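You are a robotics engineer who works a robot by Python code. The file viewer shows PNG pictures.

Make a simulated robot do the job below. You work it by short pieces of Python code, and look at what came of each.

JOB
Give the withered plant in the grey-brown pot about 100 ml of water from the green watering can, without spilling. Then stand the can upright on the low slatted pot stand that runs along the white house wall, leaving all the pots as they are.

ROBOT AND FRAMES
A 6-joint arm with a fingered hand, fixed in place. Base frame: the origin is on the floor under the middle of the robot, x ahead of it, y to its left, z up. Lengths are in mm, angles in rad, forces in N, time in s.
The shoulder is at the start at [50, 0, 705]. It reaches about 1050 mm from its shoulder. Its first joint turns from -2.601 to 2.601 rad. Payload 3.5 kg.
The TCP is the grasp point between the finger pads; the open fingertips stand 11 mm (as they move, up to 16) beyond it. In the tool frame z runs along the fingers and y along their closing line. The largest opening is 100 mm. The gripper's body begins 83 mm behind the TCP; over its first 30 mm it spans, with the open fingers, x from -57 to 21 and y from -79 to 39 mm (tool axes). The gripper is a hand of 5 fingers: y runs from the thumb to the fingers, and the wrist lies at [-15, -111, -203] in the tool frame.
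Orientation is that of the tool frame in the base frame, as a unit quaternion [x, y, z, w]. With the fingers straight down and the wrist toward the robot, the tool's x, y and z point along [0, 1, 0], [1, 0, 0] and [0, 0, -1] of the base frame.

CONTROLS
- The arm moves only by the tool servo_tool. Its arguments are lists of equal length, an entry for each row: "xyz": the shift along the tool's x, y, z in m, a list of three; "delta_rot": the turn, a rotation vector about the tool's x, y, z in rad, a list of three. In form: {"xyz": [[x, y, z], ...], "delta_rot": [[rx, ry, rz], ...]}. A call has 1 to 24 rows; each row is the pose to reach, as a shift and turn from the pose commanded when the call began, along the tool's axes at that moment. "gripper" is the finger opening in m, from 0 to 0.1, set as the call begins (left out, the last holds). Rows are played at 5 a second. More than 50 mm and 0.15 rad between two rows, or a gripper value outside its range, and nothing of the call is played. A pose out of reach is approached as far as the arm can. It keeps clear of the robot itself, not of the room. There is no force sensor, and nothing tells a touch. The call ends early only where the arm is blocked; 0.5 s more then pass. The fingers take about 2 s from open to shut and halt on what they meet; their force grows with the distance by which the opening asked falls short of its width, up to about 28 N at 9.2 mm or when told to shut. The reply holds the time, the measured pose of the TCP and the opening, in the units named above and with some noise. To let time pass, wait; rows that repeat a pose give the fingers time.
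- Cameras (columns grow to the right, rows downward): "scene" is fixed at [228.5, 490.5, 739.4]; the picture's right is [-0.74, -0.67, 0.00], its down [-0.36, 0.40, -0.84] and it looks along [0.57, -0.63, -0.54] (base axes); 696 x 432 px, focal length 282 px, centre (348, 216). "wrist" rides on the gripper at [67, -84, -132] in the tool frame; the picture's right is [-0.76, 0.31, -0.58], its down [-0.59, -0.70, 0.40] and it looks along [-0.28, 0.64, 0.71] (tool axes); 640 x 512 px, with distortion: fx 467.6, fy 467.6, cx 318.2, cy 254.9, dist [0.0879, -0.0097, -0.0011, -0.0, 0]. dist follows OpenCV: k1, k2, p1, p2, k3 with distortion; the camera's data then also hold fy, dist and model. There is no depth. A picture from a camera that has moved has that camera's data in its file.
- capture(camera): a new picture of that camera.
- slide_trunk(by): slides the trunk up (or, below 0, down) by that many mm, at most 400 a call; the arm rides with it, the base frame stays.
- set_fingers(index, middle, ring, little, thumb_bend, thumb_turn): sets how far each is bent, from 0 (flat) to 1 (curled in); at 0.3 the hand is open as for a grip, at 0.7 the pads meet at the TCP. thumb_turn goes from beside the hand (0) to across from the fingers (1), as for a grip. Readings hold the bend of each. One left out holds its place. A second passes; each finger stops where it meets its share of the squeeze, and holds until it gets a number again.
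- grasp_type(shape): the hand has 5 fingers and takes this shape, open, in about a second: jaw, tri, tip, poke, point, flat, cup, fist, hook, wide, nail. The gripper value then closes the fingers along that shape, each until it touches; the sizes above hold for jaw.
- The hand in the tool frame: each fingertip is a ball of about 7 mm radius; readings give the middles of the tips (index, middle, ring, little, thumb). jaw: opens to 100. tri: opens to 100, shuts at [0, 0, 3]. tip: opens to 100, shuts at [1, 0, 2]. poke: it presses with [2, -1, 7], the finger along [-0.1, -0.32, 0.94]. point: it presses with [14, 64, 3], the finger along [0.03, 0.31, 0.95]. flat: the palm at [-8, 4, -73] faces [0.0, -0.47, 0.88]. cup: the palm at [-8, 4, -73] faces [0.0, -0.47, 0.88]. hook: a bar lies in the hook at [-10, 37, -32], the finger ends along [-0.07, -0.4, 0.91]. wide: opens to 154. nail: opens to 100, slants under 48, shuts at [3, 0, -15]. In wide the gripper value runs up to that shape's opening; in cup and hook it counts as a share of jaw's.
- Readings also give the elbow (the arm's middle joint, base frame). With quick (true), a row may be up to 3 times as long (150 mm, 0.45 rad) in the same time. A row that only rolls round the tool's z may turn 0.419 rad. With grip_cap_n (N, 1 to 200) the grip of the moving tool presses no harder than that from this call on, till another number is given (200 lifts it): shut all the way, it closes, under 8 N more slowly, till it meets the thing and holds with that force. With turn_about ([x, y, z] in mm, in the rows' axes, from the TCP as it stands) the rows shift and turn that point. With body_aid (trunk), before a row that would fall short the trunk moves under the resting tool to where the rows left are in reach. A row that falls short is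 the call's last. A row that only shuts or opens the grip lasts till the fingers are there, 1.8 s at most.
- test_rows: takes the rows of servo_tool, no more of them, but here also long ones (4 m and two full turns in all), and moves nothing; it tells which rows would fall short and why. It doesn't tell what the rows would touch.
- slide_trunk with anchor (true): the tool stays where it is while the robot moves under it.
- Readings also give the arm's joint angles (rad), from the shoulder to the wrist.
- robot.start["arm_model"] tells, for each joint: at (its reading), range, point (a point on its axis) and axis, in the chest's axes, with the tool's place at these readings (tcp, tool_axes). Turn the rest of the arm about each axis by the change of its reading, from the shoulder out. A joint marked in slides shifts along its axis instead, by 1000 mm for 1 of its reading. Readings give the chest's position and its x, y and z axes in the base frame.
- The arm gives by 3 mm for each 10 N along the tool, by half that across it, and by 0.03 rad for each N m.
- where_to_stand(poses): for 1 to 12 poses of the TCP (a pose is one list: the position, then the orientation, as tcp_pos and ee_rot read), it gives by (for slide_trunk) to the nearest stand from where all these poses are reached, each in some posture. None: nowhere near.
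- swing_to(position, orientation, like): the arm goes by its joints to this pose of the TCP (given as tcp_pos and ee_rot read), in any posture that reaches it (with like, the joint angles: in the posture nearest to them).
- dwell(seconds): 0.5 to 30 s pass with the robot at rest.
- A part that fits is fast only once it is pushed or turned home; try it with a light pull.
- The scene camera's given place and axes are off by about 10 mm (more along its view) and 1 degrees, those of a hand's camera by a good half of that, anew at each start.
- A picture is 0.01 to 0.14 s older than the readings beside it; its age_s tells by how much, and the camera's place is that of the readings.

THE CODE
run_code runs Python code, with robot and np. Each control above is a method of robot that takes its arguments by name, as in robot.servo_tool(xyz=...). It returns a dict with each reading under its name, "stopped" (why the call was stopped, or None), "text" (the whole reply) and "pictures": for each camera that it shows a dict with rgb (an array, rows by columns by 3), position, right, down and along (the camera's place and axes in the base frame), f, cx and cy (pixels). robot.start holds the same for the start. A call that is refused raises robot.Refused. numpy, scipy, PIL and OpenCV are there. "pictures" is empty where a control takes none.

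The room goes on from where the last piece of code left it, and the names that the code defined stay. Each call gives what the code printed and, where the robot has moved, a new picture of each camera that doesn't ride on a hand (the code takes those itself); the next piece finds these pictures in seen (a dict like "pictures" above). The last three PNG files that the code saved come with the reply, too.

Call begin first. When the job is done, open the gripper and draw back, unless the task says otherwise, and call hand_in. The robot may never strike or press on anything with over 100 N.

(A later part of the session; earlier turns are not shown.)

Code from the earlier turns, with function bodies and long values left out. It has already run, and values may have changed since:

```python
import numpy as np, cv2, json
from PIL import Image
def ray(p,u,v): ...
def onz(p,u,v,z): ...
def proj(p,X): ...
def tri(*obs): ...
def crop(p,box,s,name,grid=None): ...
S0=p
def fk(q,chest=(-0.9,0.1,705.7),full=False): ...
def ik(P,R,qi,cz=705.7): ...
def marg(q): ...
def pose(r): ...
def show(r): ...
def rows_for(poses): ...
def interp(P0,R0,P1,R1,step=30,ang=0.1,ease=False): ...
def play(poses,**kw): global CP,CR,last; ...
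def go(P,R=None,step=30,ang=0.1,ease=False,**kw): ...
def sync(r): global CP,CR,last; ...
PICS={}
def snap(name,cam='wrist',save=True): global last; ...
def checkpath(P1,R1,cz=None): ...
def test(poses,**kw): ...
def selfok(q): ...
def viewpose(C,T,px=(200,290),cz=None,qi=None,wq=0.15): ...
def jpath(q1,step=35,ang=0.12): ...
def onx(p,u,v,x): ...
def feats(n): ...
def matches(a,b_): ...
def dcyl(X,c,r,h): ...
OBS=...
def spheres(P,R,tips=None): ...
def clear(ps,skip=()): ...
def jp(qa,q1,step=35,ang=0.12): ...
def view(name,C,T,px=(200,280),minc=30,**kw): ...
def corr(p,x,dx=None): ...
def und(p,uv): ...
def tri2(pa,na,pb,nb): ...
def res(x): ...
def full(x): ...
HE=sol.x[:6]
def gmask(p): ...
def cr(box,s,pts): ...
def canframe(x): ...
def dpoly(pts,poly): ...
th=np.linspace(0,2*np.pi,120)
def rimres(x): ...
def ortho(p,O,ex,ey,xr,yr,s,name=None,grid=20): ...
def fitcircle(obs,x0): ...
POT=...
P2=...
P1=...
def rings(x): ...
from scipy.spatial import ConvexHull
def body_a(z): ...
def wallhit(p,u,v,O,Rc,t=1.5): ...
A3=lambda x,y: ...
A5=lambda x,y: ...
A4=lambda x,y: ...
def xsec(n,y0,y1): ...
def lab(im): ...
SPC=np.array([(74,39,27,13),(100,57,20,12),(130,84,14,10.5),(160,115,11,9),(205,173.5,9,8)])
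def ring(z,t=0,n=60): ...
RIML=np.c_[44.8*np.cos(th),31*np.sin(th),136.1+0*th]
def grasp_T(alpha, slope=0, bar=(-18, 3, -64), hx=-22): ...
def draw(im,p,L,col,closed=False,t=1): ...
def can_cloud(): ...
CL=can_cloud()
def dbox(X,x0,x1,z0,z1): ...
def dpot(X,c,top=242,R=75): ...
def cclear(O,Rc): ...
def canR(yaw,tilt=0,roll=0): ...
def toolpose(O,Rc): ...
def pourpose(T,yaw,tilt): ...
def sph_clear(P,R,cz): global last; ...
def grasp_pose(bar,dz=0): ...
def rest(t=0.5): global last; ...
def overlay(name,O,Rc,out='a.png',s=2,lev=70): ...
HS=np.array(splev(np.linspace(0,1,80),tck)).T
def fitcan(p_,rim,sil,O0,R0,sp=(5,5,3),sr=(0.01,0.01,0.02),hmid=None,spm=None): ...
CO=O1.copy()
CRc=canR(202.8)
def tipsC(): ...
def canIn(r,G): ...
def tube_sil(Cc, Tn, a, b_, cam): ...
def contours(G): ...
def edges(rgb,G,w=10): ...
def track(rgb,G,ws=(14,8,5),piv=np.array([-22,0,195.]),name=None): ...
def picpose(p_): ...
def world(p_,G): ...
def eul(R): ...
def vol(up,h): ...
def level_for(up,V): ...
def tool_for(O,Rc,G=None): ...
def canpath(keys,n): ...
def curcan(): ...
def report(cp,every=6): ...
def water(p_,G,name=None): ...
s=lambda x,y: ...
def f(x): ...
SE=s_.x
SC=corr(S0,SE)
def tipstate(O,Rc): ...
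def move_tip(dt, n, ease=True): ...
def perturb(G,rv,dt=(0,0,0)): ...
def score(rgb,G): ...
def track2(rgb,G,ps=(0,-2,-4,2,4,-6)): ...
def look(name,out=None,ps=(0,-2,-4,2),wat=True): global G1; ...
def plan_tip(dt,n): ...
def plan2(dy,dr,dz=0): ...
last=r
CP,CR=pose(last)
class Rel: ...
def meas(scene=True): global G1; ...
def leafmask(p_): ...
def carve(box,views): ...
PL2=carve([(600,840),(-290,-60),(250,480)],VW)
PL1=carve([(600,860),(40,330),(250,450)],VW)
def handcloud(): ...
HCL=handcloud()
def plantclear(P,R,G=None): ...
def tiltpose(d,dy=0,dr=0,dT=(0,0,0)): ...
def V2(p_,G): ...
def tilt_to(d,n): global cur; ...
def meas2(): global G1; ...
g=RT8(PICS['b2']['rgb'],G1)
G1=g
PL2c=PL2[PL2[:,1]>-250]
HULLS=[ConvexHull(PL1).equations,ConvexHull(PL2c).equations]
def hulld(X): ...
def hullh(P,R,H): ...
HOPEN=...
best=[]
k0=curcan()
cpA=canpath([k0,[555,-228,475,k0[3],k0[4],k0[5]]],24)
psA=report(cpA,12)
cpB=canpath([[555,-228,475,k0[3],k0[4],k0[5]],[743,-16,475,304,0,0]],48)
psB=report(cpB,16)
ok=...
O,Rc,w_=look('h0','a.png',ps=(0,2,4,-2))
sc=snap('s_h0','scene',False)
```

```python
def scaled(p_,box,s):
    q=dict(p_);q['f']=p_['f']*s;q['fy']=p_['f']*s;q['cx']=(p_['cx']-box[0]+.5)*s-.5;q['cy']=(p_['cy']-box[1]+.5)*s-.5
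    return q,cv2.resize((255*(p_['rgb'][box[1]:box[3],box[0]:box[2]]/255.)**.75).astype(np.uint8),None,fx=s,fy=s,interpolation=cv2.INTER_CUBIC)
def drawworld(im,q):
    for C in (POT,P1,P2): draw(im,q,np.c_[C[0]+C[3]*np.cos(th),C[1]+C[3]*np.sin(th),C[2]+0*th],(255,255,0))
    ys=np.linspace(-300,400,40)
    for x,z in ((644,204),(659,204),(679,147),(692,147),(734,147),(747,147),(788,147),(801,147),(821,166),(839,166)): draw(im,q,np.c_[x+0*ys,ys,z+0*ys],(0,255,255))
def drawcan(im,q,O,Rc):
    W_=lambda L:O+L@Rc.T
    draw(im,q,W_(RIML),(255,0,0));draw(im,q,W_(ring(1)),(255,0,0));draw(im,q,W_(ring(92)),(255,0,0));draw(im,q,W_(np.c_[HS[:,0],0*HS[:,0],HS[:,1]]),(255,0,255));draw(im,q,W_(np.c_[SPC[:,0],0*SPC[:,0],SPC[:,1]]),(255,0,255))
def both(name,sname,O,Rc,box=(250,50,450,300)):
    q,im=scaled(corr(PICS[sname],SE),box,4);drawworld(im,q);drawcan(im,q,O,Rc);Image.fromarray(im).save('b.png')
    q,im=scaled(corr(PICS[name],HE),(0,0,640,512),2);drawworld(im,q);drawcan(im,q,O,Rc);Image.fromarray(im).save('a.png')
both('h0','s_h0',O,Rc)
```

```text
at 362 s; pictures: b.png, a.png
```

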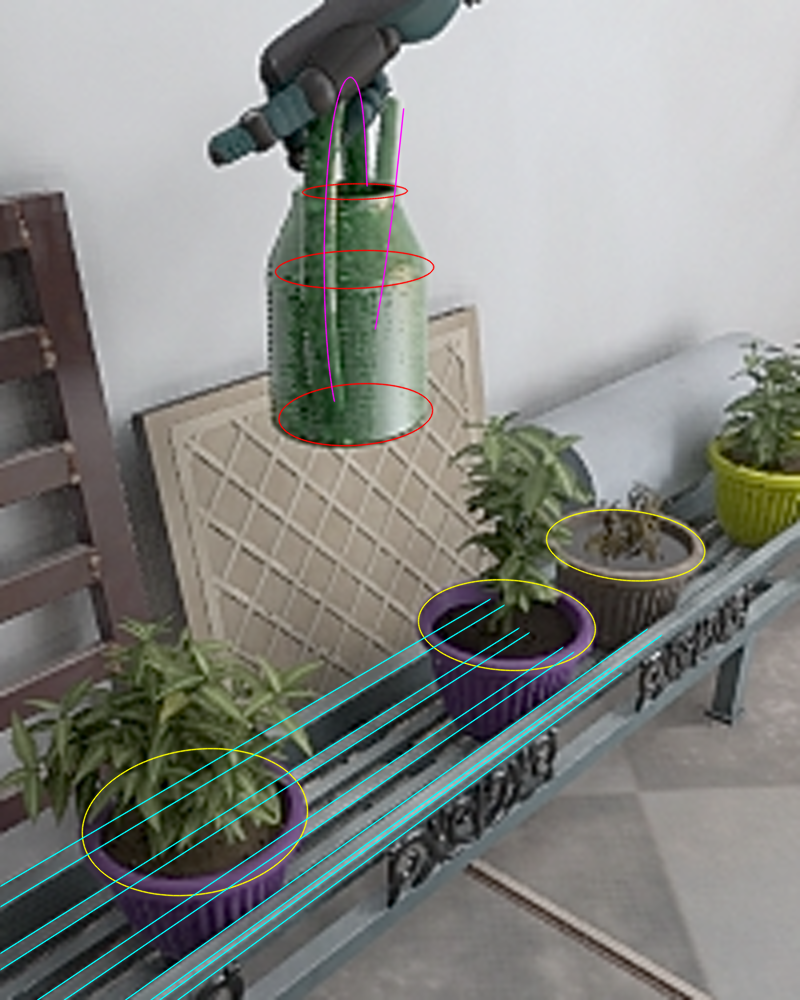

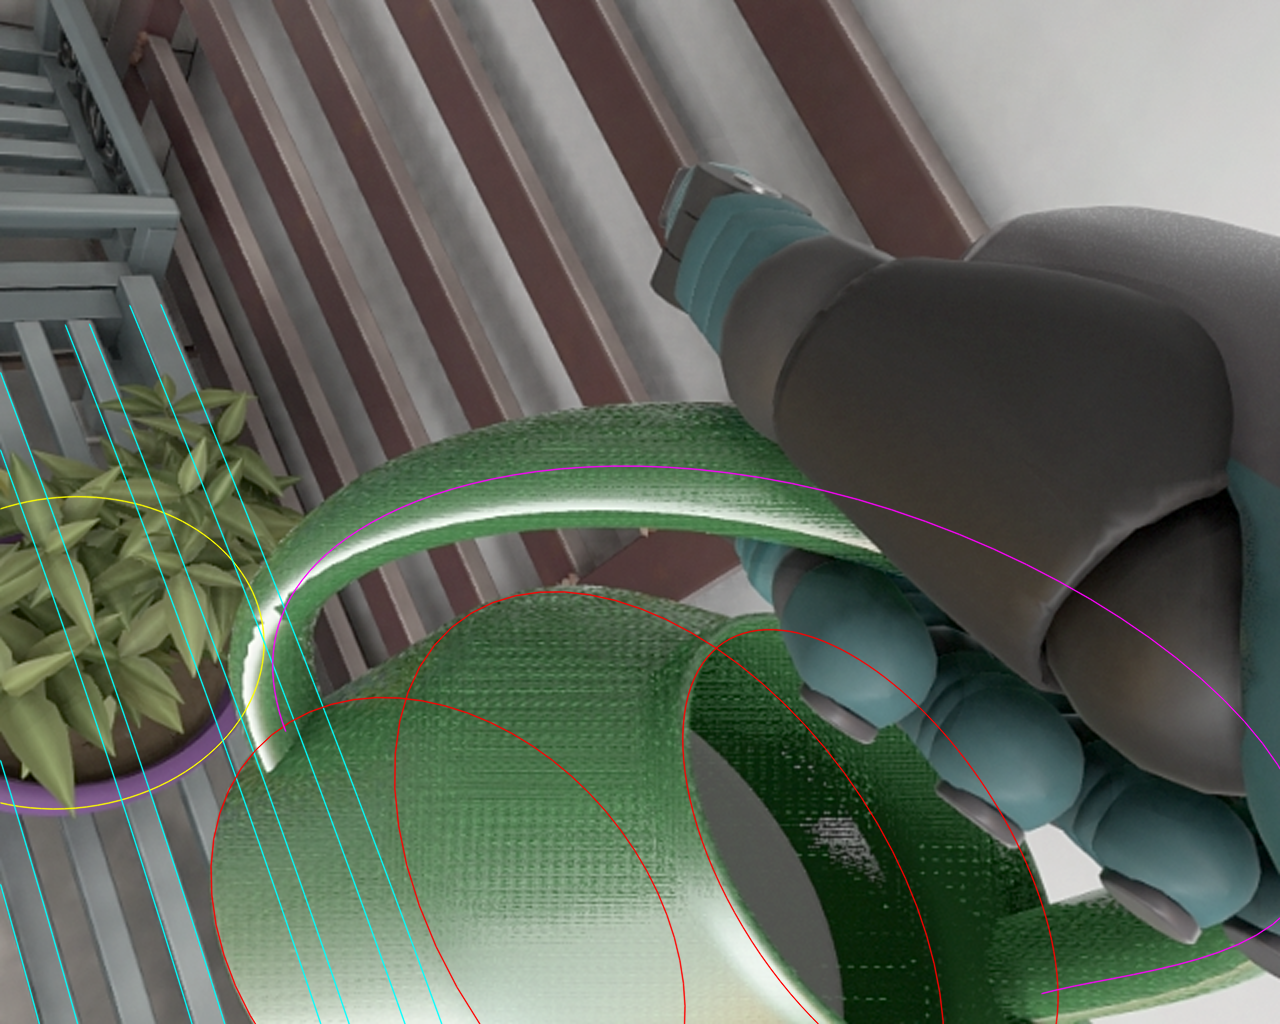

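```python
TGT=np.array([740.5,-19]);TY=-57
def step_to(O,Rc,z,tilt=1.0,n=None):
    e=eul(Rc);Rt=canR(TY,tilt,e[2]);P,R=picpose(PICS[cur_name])
    Pn,Rn=tool_for(np.r_[TGT,z],Rt)
    dR=Rn@R.T;Pc=CP+(Pn-P);Rc_=dR@CR
    ps=interp(CP,CR,Pc,Rc_,8,0.02,ease=True);mn={}
    for p_,r_ in ps:
        p2=p_+(P-CP);O_,R_=p2+r_@G1[0],r_@G1[1];c=cclear(O_,R_);c.pop('pl1');c.pop('pl2');c['hull']=round(min(hulld(O_+CL[::3]@R_.T)));c['handhull']=round(min(hullh(p2,r_,HCL)))
        for k,v in c.items(): mn[k]=min(mn.get(k,1e9),v)
    print(mn)
    if min(v for k,v in mn.items() if k!='handhull')<7: print('too close');return False
    return play(ps)
cur_name='h0'
for nm,z in (('h1',470),('h2',350),('h3',260)):
    if not step_to(O,Rc,z): break
    rest(2.5);O,Rc,w_=look(nm,ps=(0,2,4,-2),wat=False);cur_name=nm;print(O)
snap('s_h','scene',False);both(cur_name,'s_h',O,Rc)
```

```text
{'front': 266.9, 'back': 298.5, 'p1': 233.1, 'p2': 223.8, 'pot': 306.6, 'tile': 124.9, 'base': 438.3, 'hull': 69, 'handhull': 228}
h1 sc 74 ypr [-57.11   1.42   0.55] tip [ 853.2 -196.   636.2] V None inhand [-3.77 -3.06  0.02] [-24.6  -5.1 -72.6]
[738.824 -16.12  471.429]
{'front': 147.1, 'back': 183.8, 'p1': 117.6, 'p2': 107.7, 'pot': 232.4, 'tile': 110.0, 'base': 382.3, 'hull': 33, 'handhull': 134}
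h2 sc 82 ypr [-55.98   3.17   0.2 ] tip [ 861.4 -193.6  506.4] V None inhand [-2.71 -0.89 -0.66] [-25.2  -3.  -72.4]
[739.849 -12.514 348.181]
{'front': 60.1, 'back': 95.0, 'p1': 47.5, 'p2': 22.4, 'pot': 190.0, 'tile': 90.7, 'base': 360.1, 'hull': 15, 'handhull': 57}
h3 sc 79 ypr [-57.54   0.92   0.68] tip [ 852.4 -199.9  426.9] V None inhand [-3.66 -0.78  0.21] [-26.2  -4.8 -72.5]
[740.454 -20.162 260.346]
at 382 s; pictures: scene, b.png, a.png
```

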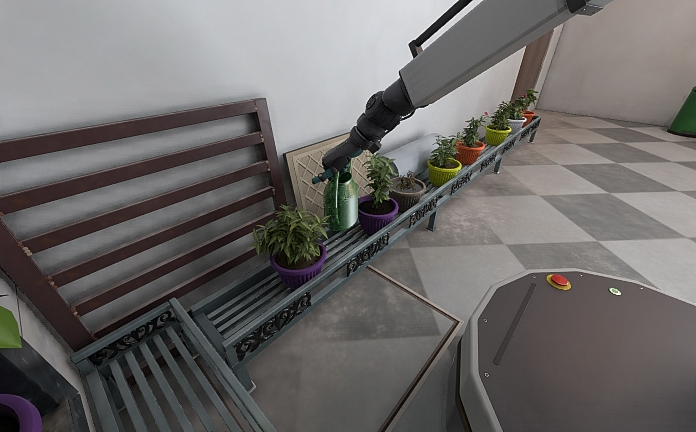

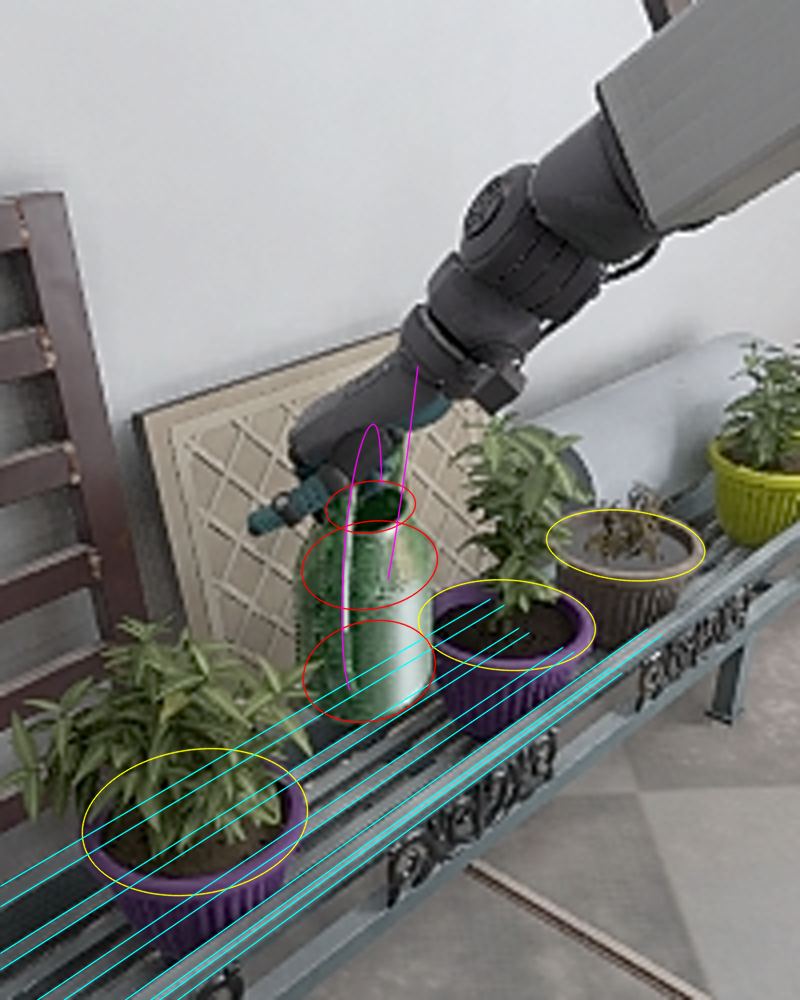

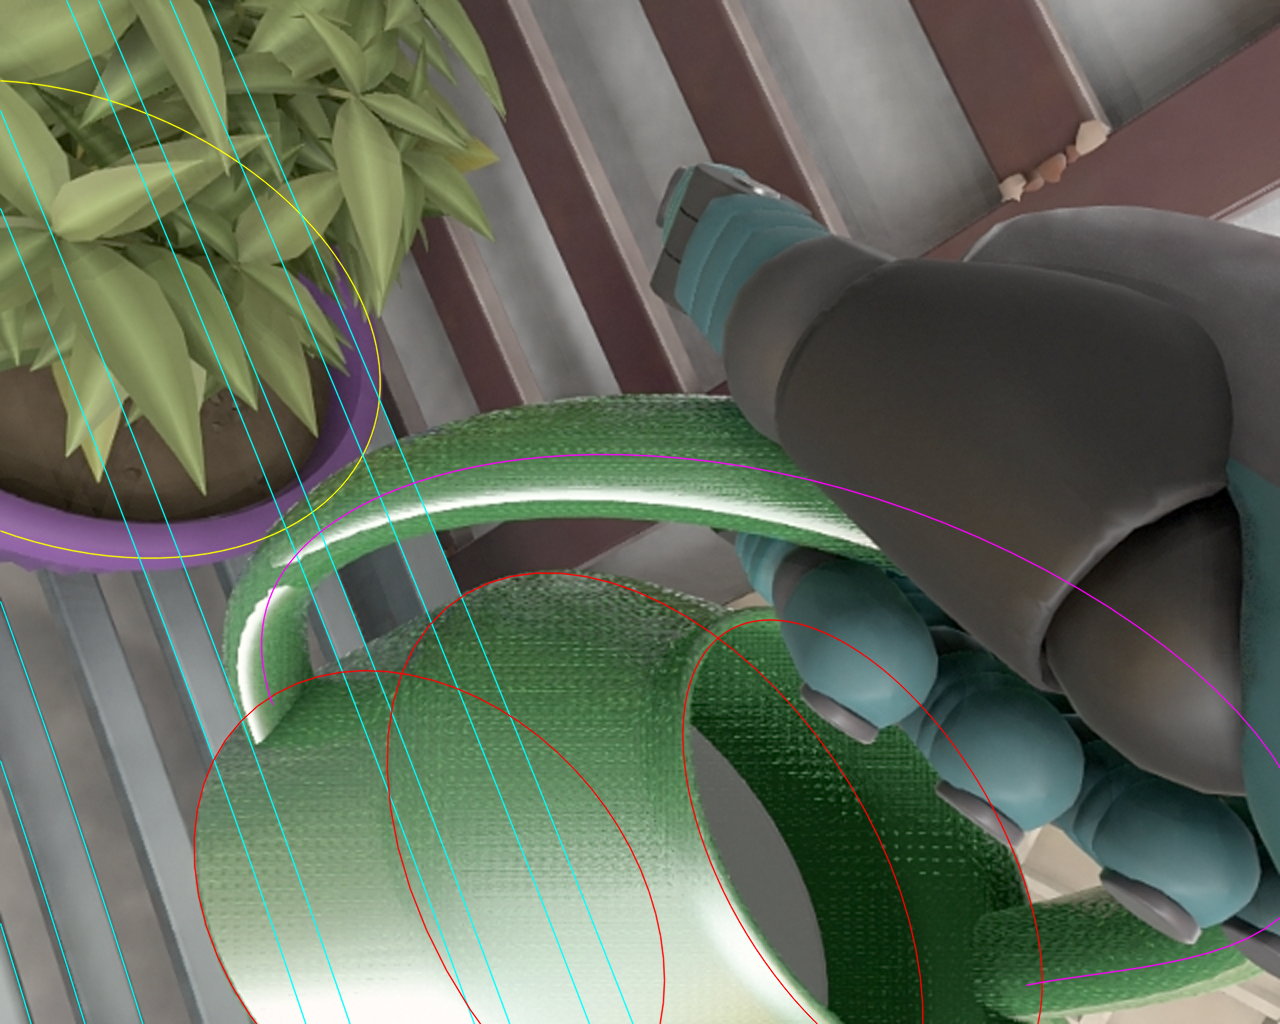

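```python
TGT=np.array([740.5,-18.5]);TY=-56.5
for nm,z in (('h4',205),('h5',163)):
    if not step_to(O,Rc,z,tilt=0.7): break
    rest(2);O,Rc,w_=look(nm,ps=(0,2,-2),wat=False);cur_name=nm;print(O)
snap('s_h','scene',False);both(cur_name,'s_h',O,Rc,box=(250,100,450,300));show(last)
```

```text
{'front': 22.2, 'back': 44.1, 'p1': 37.0, 'p2': 14.5, 'pot': 165.4, 'tile': 81.6, 'base': 357.2, 'hull': 16, 'handhull': 18}
h4 sc 74 ypr [-56.81   1.22   1.36] tip [ 854.4 -197.9  371.6] V None inhand [-3.91 -0.18  0.66] [-26.8  -5.6 -72.8]
[741.367 -17.837 206.118]
{'front': 21.7, 'back': 23.4, 'p1': 30.4, 'p2': 9.9, 'pot': 148.7, 'tile': 74.4, 'base': 356.5, 'hull': 22, 'handhull': 8}
h5 sc 73 ypr [-56.46   1.55   1.09] tip [ 853.  -195.9  325.4] V None inhand [-3.55  0.6   0.29] [-27.1  -5.  -72.5]
[737.746 -16.136 161.119]
{'time_s': 391.1, 'tcp_pos': [717.0, 16.9, 282.0], 'ee_rot': [0.445, 0.895, -0.011, 0.033], 'opening': 0.0, 'bend': [1.0, 1.0, 1.0, 1.0, 0.76, 0.13], 'joint angles': [0.089, 0.843, 0.0, 0.297, 0.951, -0.473, -1.548], 'chest position': [0.6, 1.1, 1002.0], 'stopped': None}
at 391 s; pictures: scene, b.png, a.png
```

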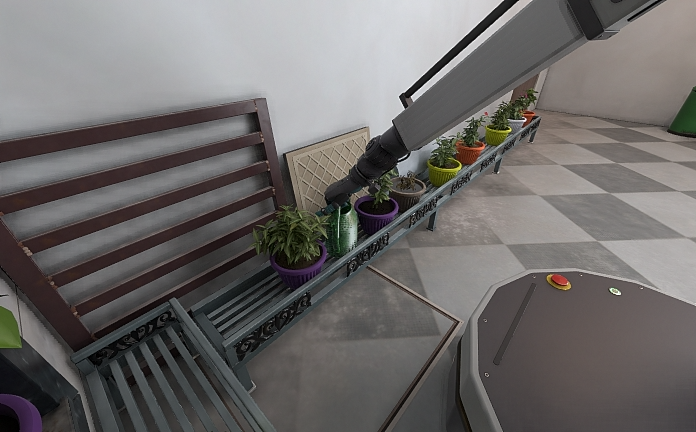

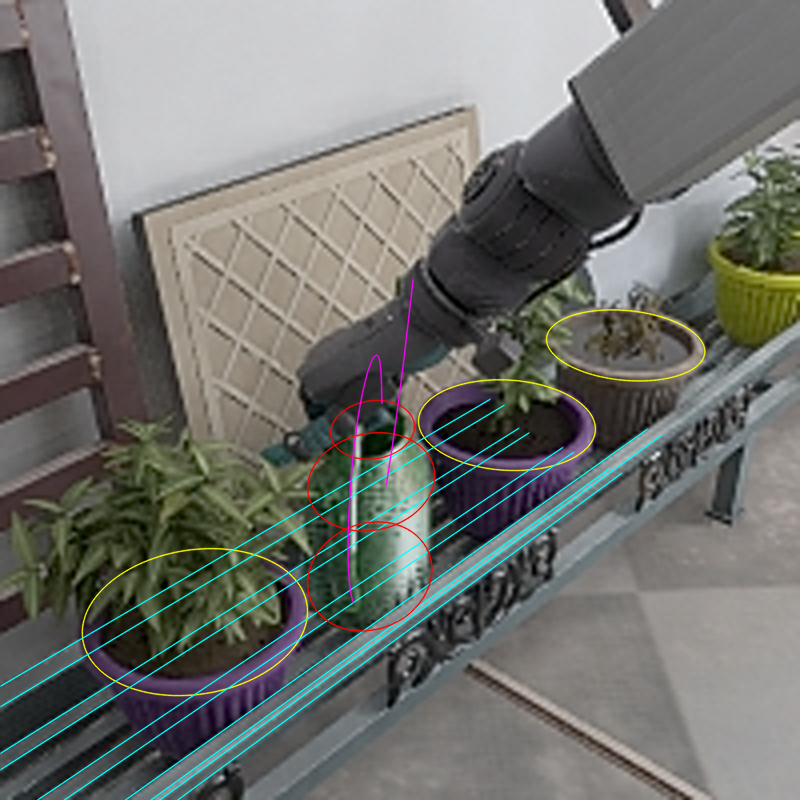

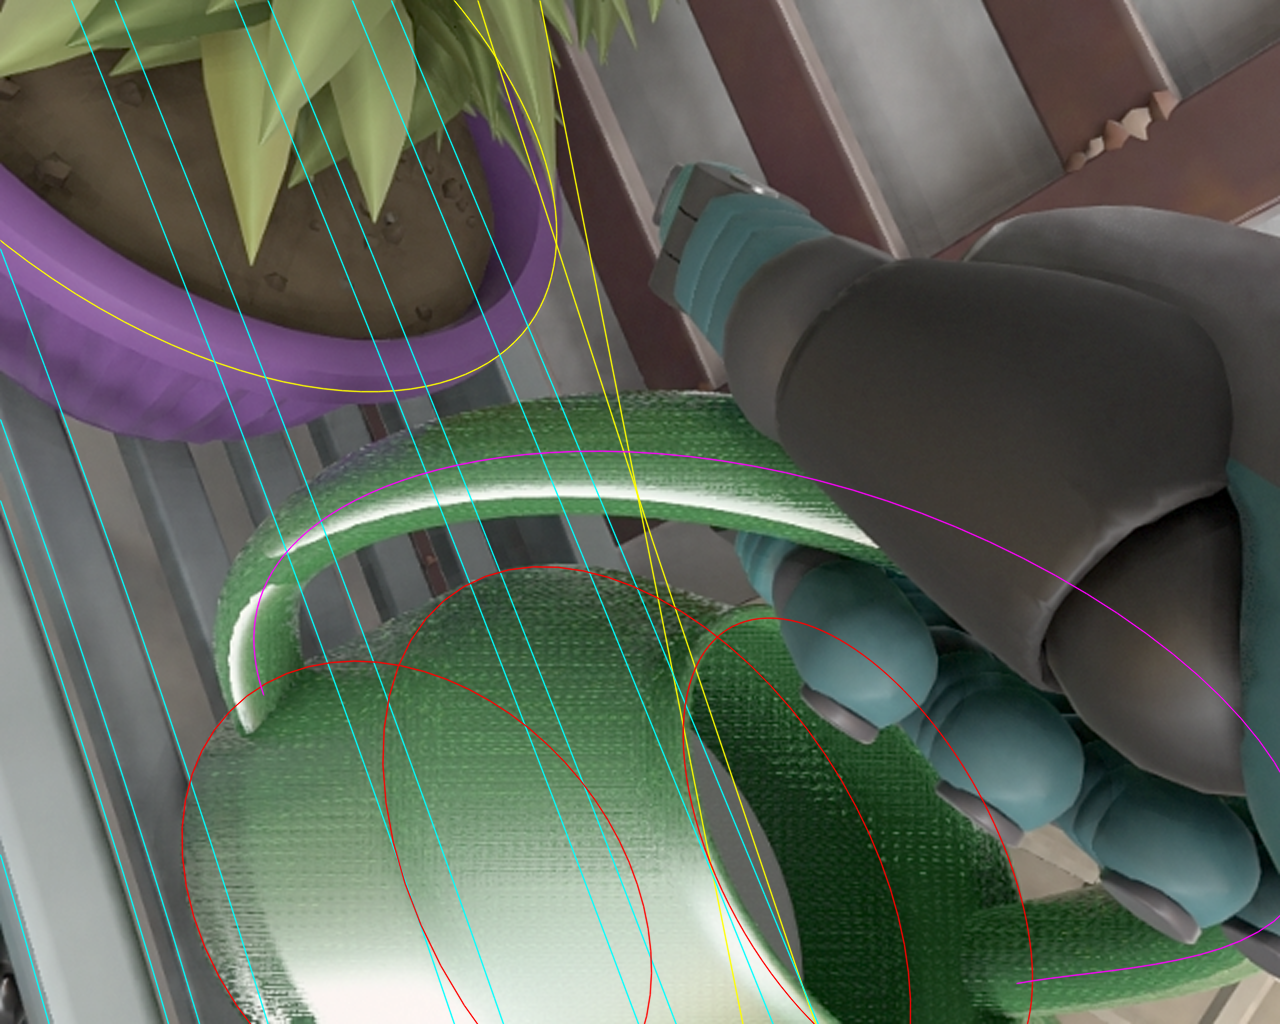

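```python
go(CP+[3,2,0],step=1.5);rest(1.5);pr=snap('d0','wrist',False)
RTp=Rel(PICS['h5']['rgb'],PICS['h5']['G']);G1=RTp(pr['rgb'],G1)
def bg(a,b_):
    f=lambda p_:cv2.cvtColor(p_['rgb'][20:200,10:270],cv2.COLOR_RGB2GRAY)
    pts=cv2.goodFeaturesToTrack(f(a),60,.02,6);q,st,_=cv2.calcOpticalFlowPyrLK(f(a),f(b_),pts,None,winSize=(21,21));return np.median((q-pts)[st[:,0]>0,0],0)
def dstep(dz):
    global pr,G1
    go(CP+[0,0,dz],step=1.3);rest(1);p_=snap('d','wrist',False);G1=RTp(p_['rgb'],G1);O,Rc=world(p_,G1);b_=bg(pr,p_);pr=p_
    print('cmd',round(CP[2],1),'tcp',last['tcp_pos'],'can',O.round(1),eul(Rc),'inhand',RTp.info[2],'bg',b_.round(2));return O,Rc,np.linalg.norm(b_)
res_=[]
for i in range(7):
    O,Rc,m=dstep(-2.5);res_.append(m)
    if (i>=1 and m<0.6*res_[0]) or np.abs(RTp.info[2][:3]).max()>1.5: break
```

```text
cmd 283.7 tcp [720.5, 20.8, 281.3] can [739.6 -14.4 159. ] [-56.4    1.35   0.88] inhand [-0.13 -0.16 -0.   -0.28 -0.    0.14] bg [ 1.99 -4.21]
cmd 281.2 tcp [720.3, 21.1, 278.7] can [740.3 -13.2 157.1] [-56.34   1.69   0.65] inhand [-0.39  0.26  0.02 -0.33  0.02 -0.03] bg [ 3.   -3.38]
cmd 278.7 tcp [720.0, 20.4, 276.4] can [739.9 -13.2 155. ] [-56.11   1.93   1.05] inhand [-0.13  0.35  0.2  -0.39 -0.05 -0.01] bg [ 4.06 -4.33]
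cmd 276.2 tcp [719.7, 19.0, 273.5] can [739.7 -13.6 152.4] [-56.05   1.92   0.98] inhand [-0.09  0.41  0.26 -0.49 -0.06  0.02] bg [ 0.79 -5.42]
cmd 273.7 tcp [719.7, 20.5, 270.6] can [740.9 -14.6 149.1] [-56.08   1.68   0.97] inhand [-0.05  0.26  0.32 -0.33 -0.19 -0.14] bg [ 3.03 -3.65]
cmd 271.2 tcp [720.6, 19.8, 268.7] can [741.7 -17.5 148.9] [-56.12   0.67   0.83] inhand [-0.25 -0.57  0.34 -0.17 -0.19 -0.36] bg [ 2.7  -2.85]
cmd 268.7 tcp [720.8, 20.0, 268.2] can [741.8 -17.5 149.6] [-56.01   0.21   1.03] inhand [ 0.06 -0.6   0.41  0.33 -0.57 -1.49] bg [ 3.21 -3.4 ]
at 406 s; pictures: scene
```

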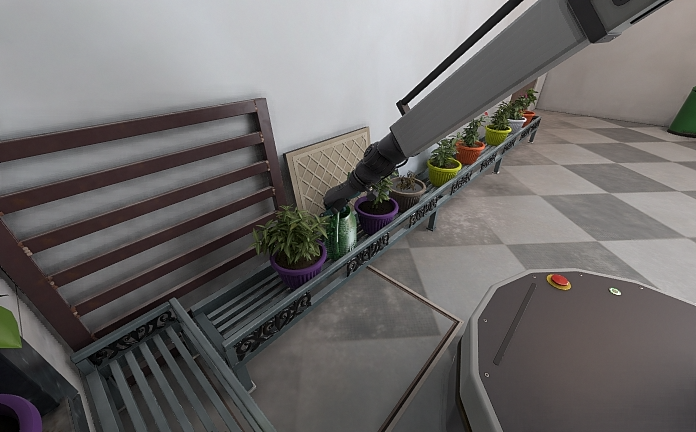

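```python
OF,RF=world(pr,G1);XF,YF=canR(eul(RF)[0])[:,0],canR(eul(RF)[0])[:,1];PB=CP.copy()
print('open hand vs plant hulls',[np.round(hullh(PB+XF*a-YF*b_+[0,0,c],CR,HOPEN)).tolist()+np.round(hullh(PB+XF*a-YF*b_+[0,0,c],CR,HCL)).tolist() for a,b_,c in ((0,0,0),(3,0,8),(6,3,16),(6,5,22),(6,5,60))])
def chk(nm):
    global G1
    p_=snap(nm,'wrist',False);P,R=picpose(p_);sc,g,ne,e=track2(p_['rgb'],(R.T@(OF-P),R.T@RF),(0,));G1=g;O,Rc=world(p_,g)
    print(nm,round(sc),O.round(1),eul(Rc),last['bend'],'tips',((P+np.array(last['fingertips'])@R.T-OF)@RF).round().tolist());return O,Rc
play([(CP,CR)]*6,gripper=0.012);rest(1);chk('o1')
go(PB+[0,0,4],step=2);play([(CP,CR)]*4,gripper=0.03);rest(1);chk('o2')
go(PB+XF*3+[0,0,11],step=2);play([(CP,CR)]*4,gripper=0.05);rest(1);O,Rc=chk('o3')
snap('s_h','scene',False);both('o3','s_h',O,Rc,box=(250,100,450,300))
```

```text
open hand vs plant hulls [[4.0, 134.0, 7.0, 25.0], [6.0, 130.0, 10.0, 25.0], [9.0, 125.0, 13.0, 28.0], [10.0, 122.0, 13.0, 31.0], [18.0, 122.0, 24.0, 55.0]]
o1 70 [741.8 -18.2 148.1] [-56.31   0.41   0.75] [0.9, 0.88, 0.89, 0.91, 0.77, 0.13] tips [[-52.0, -1.0, 151.0], [-35.0, -2.0, 149.0], [-19.0, -3.0, 154.0], [-3.0, -3.0, 166.0], [-96.0, 49.0, 153.0]]
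o2 76 [743.  -17.8 148.4] [-55.65   0.31   0.84] [0.83, 0.8, 0.81, 0.84, 0.72, 0.13] tips [[-52.0, 10.0, 146.0], [-35.0, 11.0, 142.0], [-19.0, 8.0, 149.0], [-2.0, 5.0, 160.0], [-97.0, 50.0, 155.0]]
o3 72 [742.9 -18.  146.9] [-55.59   0.37   0.51] [0.76, 0.73, 0.75, 0.79, 0.72, 0.13] tips [[-49.0, 17.0, 145.0], [-32.0, 21.0, 140.0], [-16.0, 17.0, 146.0], [0.0, 13.0, 161.0], [-95.0, 50.0, 162.0]]
at 415 s; pictures: scene, b.png, a.png
```

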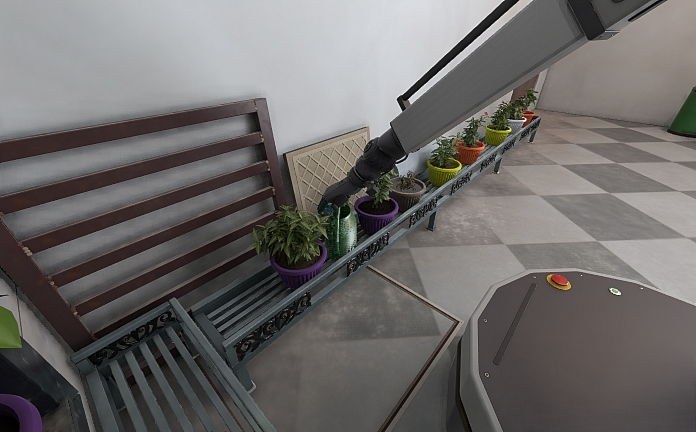

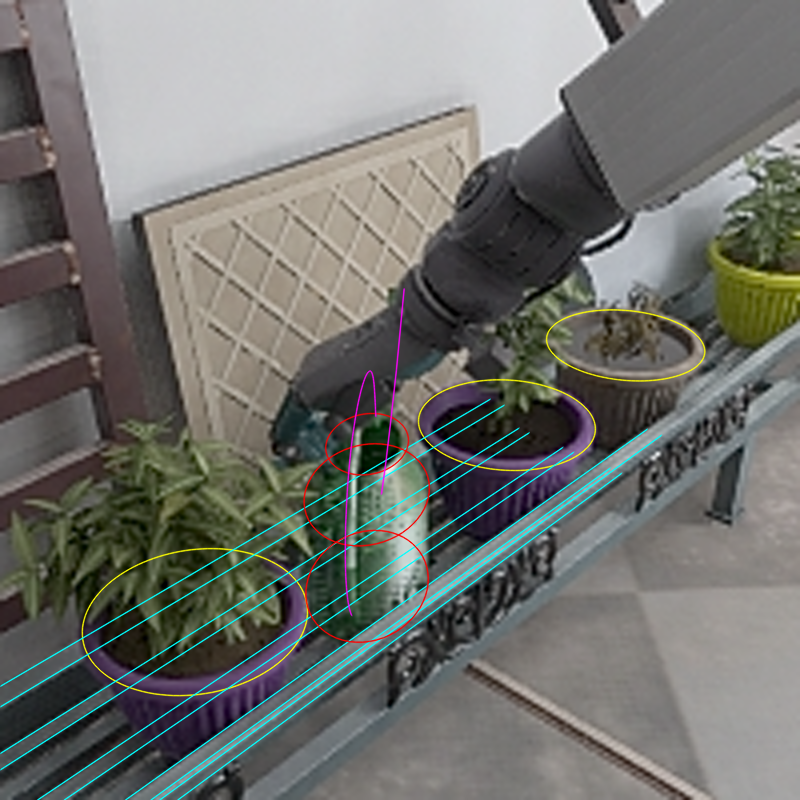

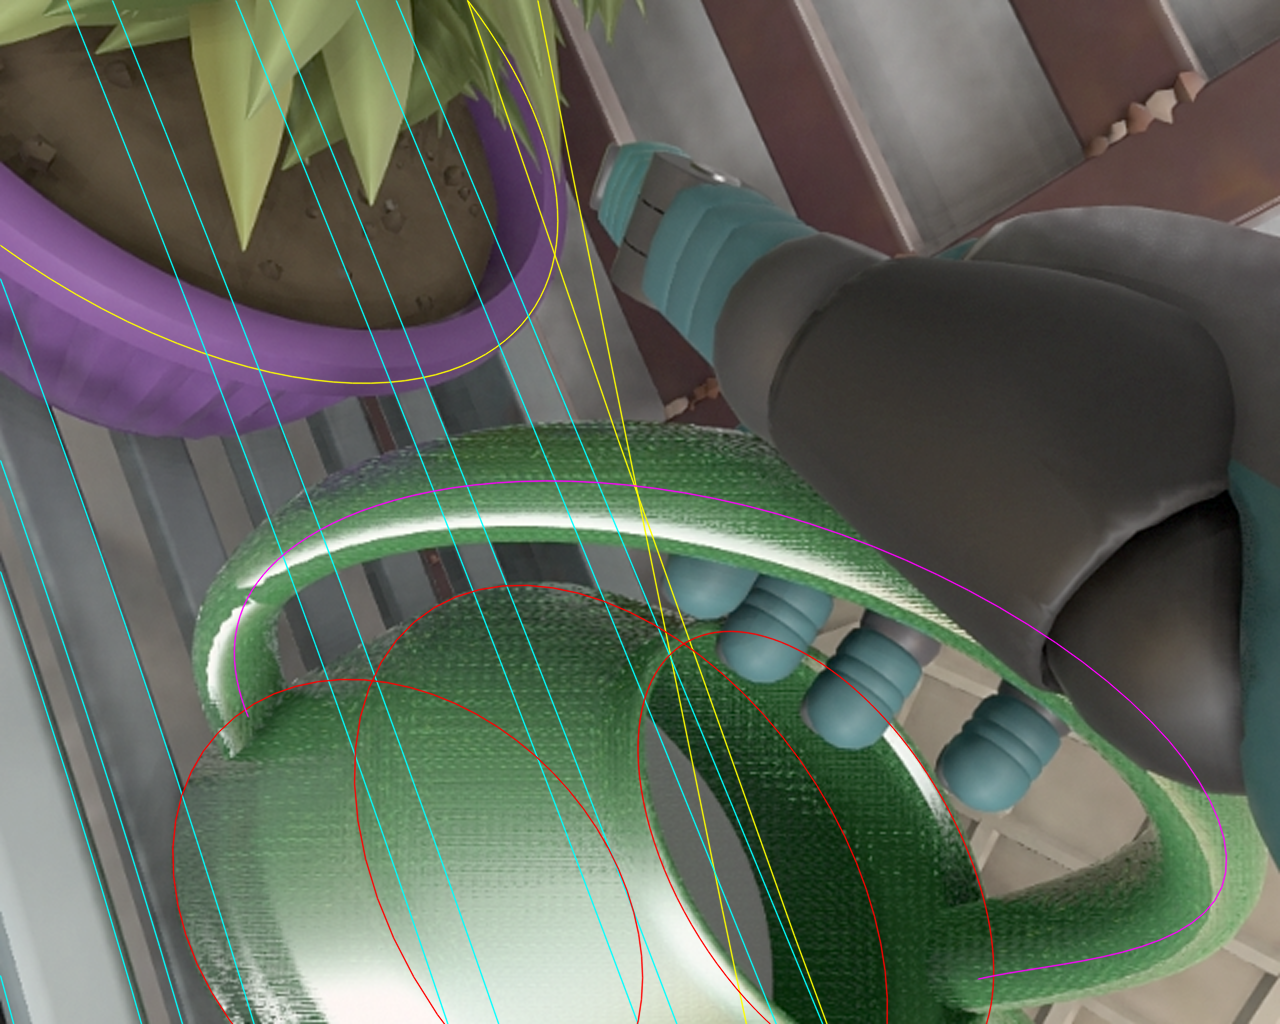

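```python
go(PB+XF*5+[0,0,22],step=2);play([(CP,CR)]*4,gripper=0.07);rest(.5);chk('o4')
go(PB+XF*6-YF*2+[0,0,28],step=2);play([(CP,CR)]*6,gripper=0.1);rest(1);O,Rc=chk('o5')
P,R=picpose(PICS['o5']);T_=(P+np.array(last['fingertips'])@R.T-O)@Rc
if T_[:4,1].min()>21:
    go(CP+[0,0,50],step=4);rest(.5);O,Rc=chk('o6');cur_name='o6'
else: cur_name='o5'
snap('s_h','scene',False);both(cur_name,'s_h',O,Rc,box=(250,100,450,300))
```

```text
o4 82 [740.7 -18.  147. ] [-55.63   0.26   0.42] [0.7, 0.61, 0.66, 0.73, 0.72, 0.13] tips [[-51.0, 25.0, 150.0], [-32.0, 29.0, 145.0], [-15.0, 26.0, 150.0], [3.0, 20.0, 166.0], [-94.0, 48.0, 172.0]]
o5 86 [742.9 -18.7 148.3] [-55.53   0.06   0.53] [0.49, 0.42, 0.47, 0.58, 0.72, 0.13] tips [[-48.0, 44.0, 154.0], [-30.0, 49.0, 148.0], [-11.0, 43.0, 154.0], [8.0, 36.0, 170.0], [-91.0, 48.0, 179.0]]
o6 104 [743.7 -18.  142.2] [-54.74   0.41  -0.44] [0.49, 0.42, 0.47, 0.58, 0.72, 0.13] tips [[-49.0, 44.0, 203.0], [-31.0, 50.0, 197.0], [-12.0, 44.0, 203.0], [7.0, 37.0, 219.0], [-92.0, 48.0, 228.0]]
at 426 s; pictures: scene, b.png, a.png
```

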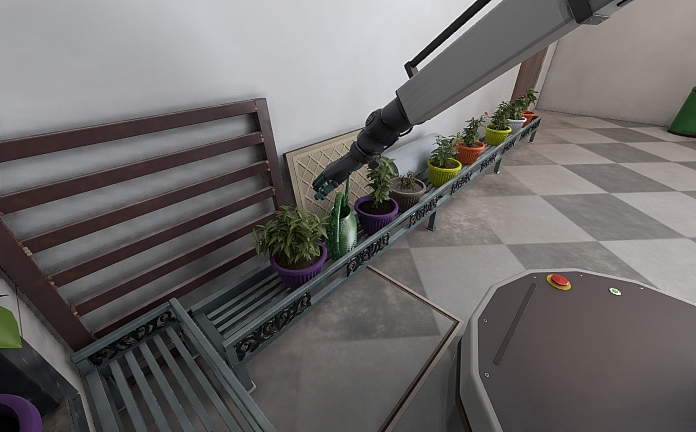

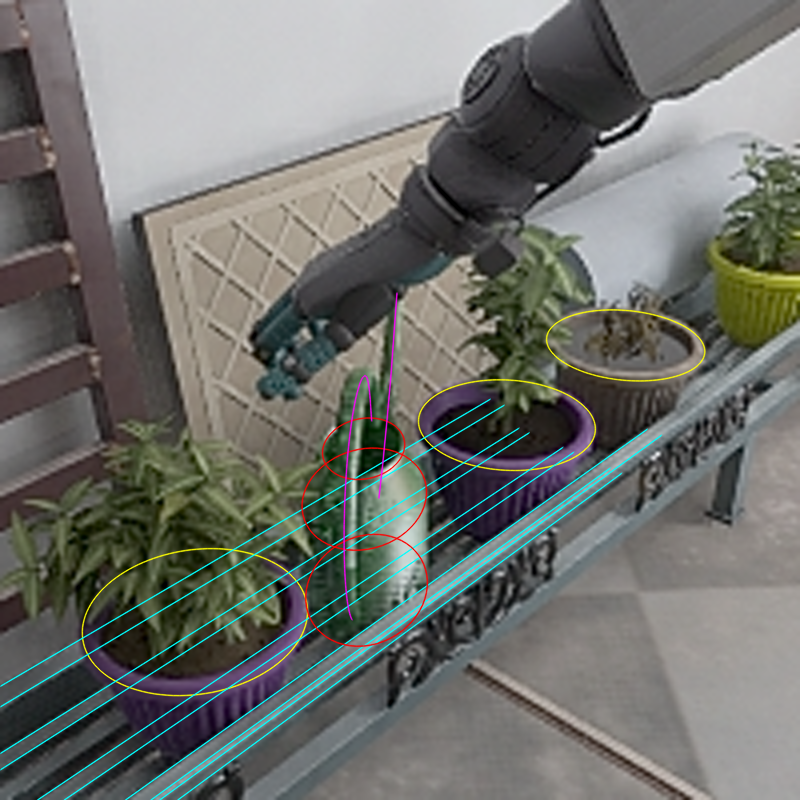

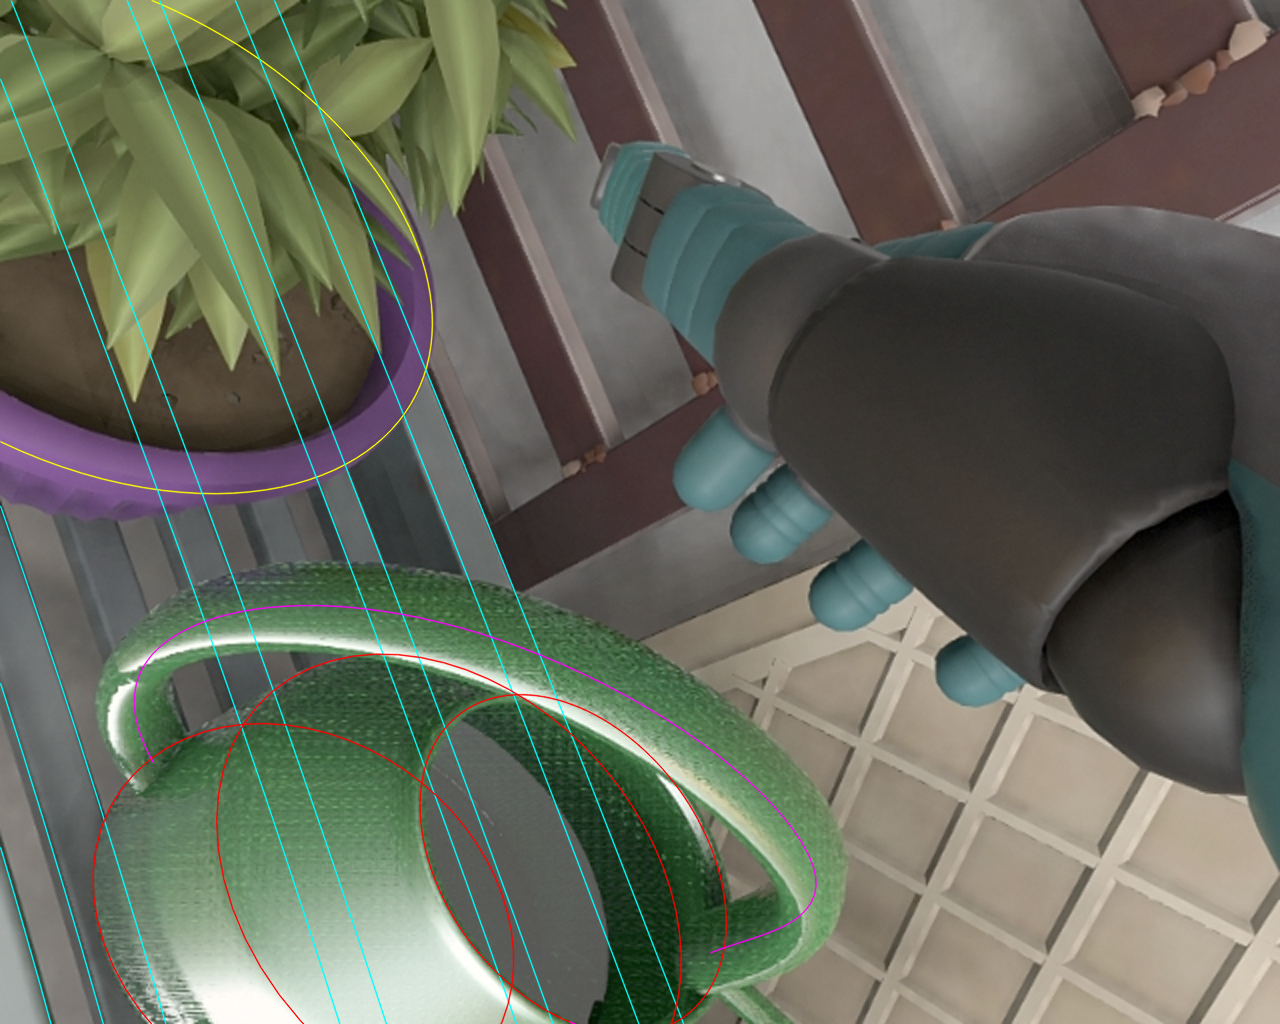

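```python
def stand_V(n,O0,R0):
    p_=PICS[n];P,R=picpose(p_);sc,g,ne,e=track2(p_['rgb'],(R.T@(O0-P),R.T@R0),(0,));w_=water(p_,g);return n,round(sc),eul(world(p_,g)[1]),w_['V'],V2(p_,g),round(float(np.median(w_['pts'][:,2])),1)
go(CP+[0,0,45],step=8);rest(1);snap('o7','wrist',False)
for n in ('pg5','pg4','pg3','pg2'): print(stand_V(n,CO,CRc))
for n in ('o5','o6','o7'): print(stand_V(n,OF,RF))
go(CP+[-20,0,170],step=20);r=robot.grasp_type(shape='flat');last=r
OBS['can']=lambda X:min(dcyl(X,(735,-8),100,355),dcyl(X,(830,-145),70,330))
view('f1',(690,-10,760),(760,-50,200),px=(190,300),wq=0.3)
view('f2',(600,-360,720),(720,-350,200),px=(190,290),wq=0.3)
```

```text
('pg5', 131, array([-157.19,    0.2 ,   -0.16]), 728.6, 751.3, 66.6)
('pg4', 141, array([-157.22,    0.07,   -0.1 ]), 729.5, 752.2, 66.6)
('pg3', 147, array([-157.33,    0.16,   -0.23]), 734.5, 759.3, 67.4)
('pg2', 145, array([-157.39,    0.32,   -0.06]), 738.9, 771.2, 67.2)
('o5', 86, array([-55.53,   0.06,   0.53]), 622.2, 645.8, 57.2)
('o6', 104, array([-54.74,   0.41,  -0.44]), 645.2, 663.2, 59.6)
('o7', 90, array([-55.27,  -0.34,   0.09]), 637.2, 672.9, 58.3)
f1 [753. -42. 605.] [ 0.079  1.344  0.     0.248  0.147 -1.233 -1.014] {'pl2': (142, 'hand180'), 'pl1': (144, 'tip1'), 'pl3': (587, 'hand180'), 'pot': (389, 'hand180'), 'stand': (355, 'tip1'), 'base': (528, 'hand180'), 'floor': (560, 'tip1'), 'wall': (48, 'tip3'), 'can': (205, 'tip1')}
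f2 [ 658. -402.  565.] [ 0.664  1.287  0.     0.273  0.367 -1.154 -1.082] {'pl2': (102, 'tip1'), 'pl1': (174, 'tip0'), 'pl3': (234, 'tip3'), 'pot': (247, 'tip1'), 'stand': (342, 'tip1'), 'base': (579, 'hand180'), 'floor': (547, 'tip1'), 'wall': (42, 'tip3'), 'can': (208, 'tip1')}
at 437 s; pictures: scene, f1.png, f2.png
```

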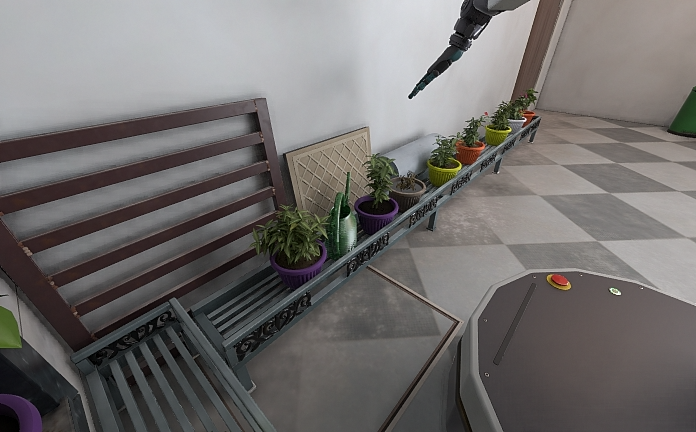

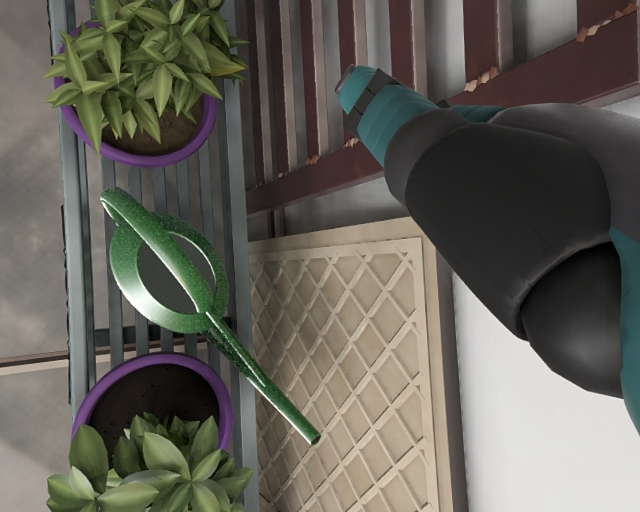

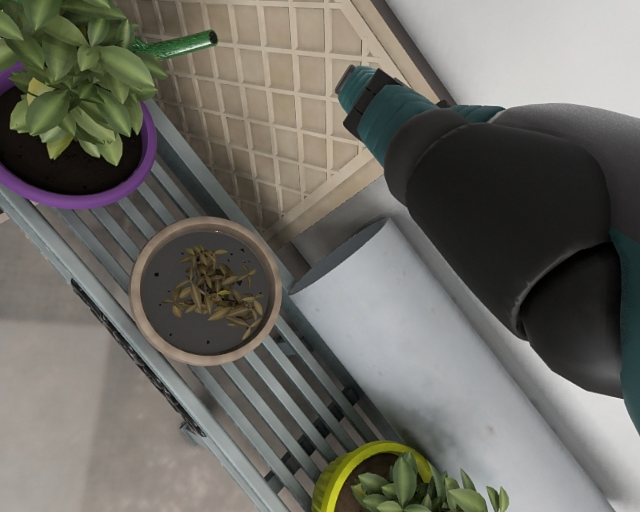

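```python
view('f3',(420,-380,800),(400,-400,0),px=(200,290),wq=0.3)
r=robot.grasp_type(shape='jaw');last=r;play([(CP,CR)]*3,gripper=0.1);rest(2);show(last)
sc=snap('s_end','scene',False)
a=cv2.resize(S0['rgb'][70:330,230:570],None,fx=2.3,fy=2.3,interpolation=cv2.INTER_CUBIC);b_=cv2.resize(sc['rgb'][70:330,230:570],None,fx=2.3,fy=2.3,interpolation=cv2.INTER_CUBIC)
A=cv2.GaussianBlur(S0['rgb'],(0,0),.8).astype(float);B_=cv2.GaussianBlur(sc['rgb'],(0,0),.8).astype(float);B_*=np.median(A[100:330,230:570]/(B_[100:330,230:570]+1e-3),axis=(0,1))
d=cv2.resize(np.clip(np.abs(A-B_)*5,0,255).astype(np.uint8)[70:330,230:570],None,fx=2.3,fy=2.3)
Image.fromarray(np.vstack([np.hstack([a,b_]),np.hstack([d,0*d])])).save('a.png')
```

```text
f3 [ 434. -427.  637.] [ 0.854  1.352  0.     0.151  0.14  -1.41  -1.123] {'pl2': (158, 'tip0'), 'pl1': (454, 'tip4'), 'pl3': (231, 'tip3'), 'pot': (253, 'tip1'), 'stand': (348, 'tip1'), 'base': (508, 'tip0'), 'floor': (553, 'tip1'), 'wall': (161, 'tip2'), 'can': (293, 'tip1')}
{'time_s': 442.9, 'tcp_pos': [435.1, -424.8, 635.8], 'ee_rot': [0.577, 0.769, -0.18, -0.21], 'opening': 99.8, 'bend': [0.3, 0.3, 0.29, 0.3, 0.28, 0.98], 'joint angles': [0.85, 1.349, 0.0, 0.152, 0.14, -1.408, -1.122], 'chest position': [-0.9, -0.7, 1002.4], 'stopped': None}
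at 443 s; pictures: scene, f3.png, a.png
```

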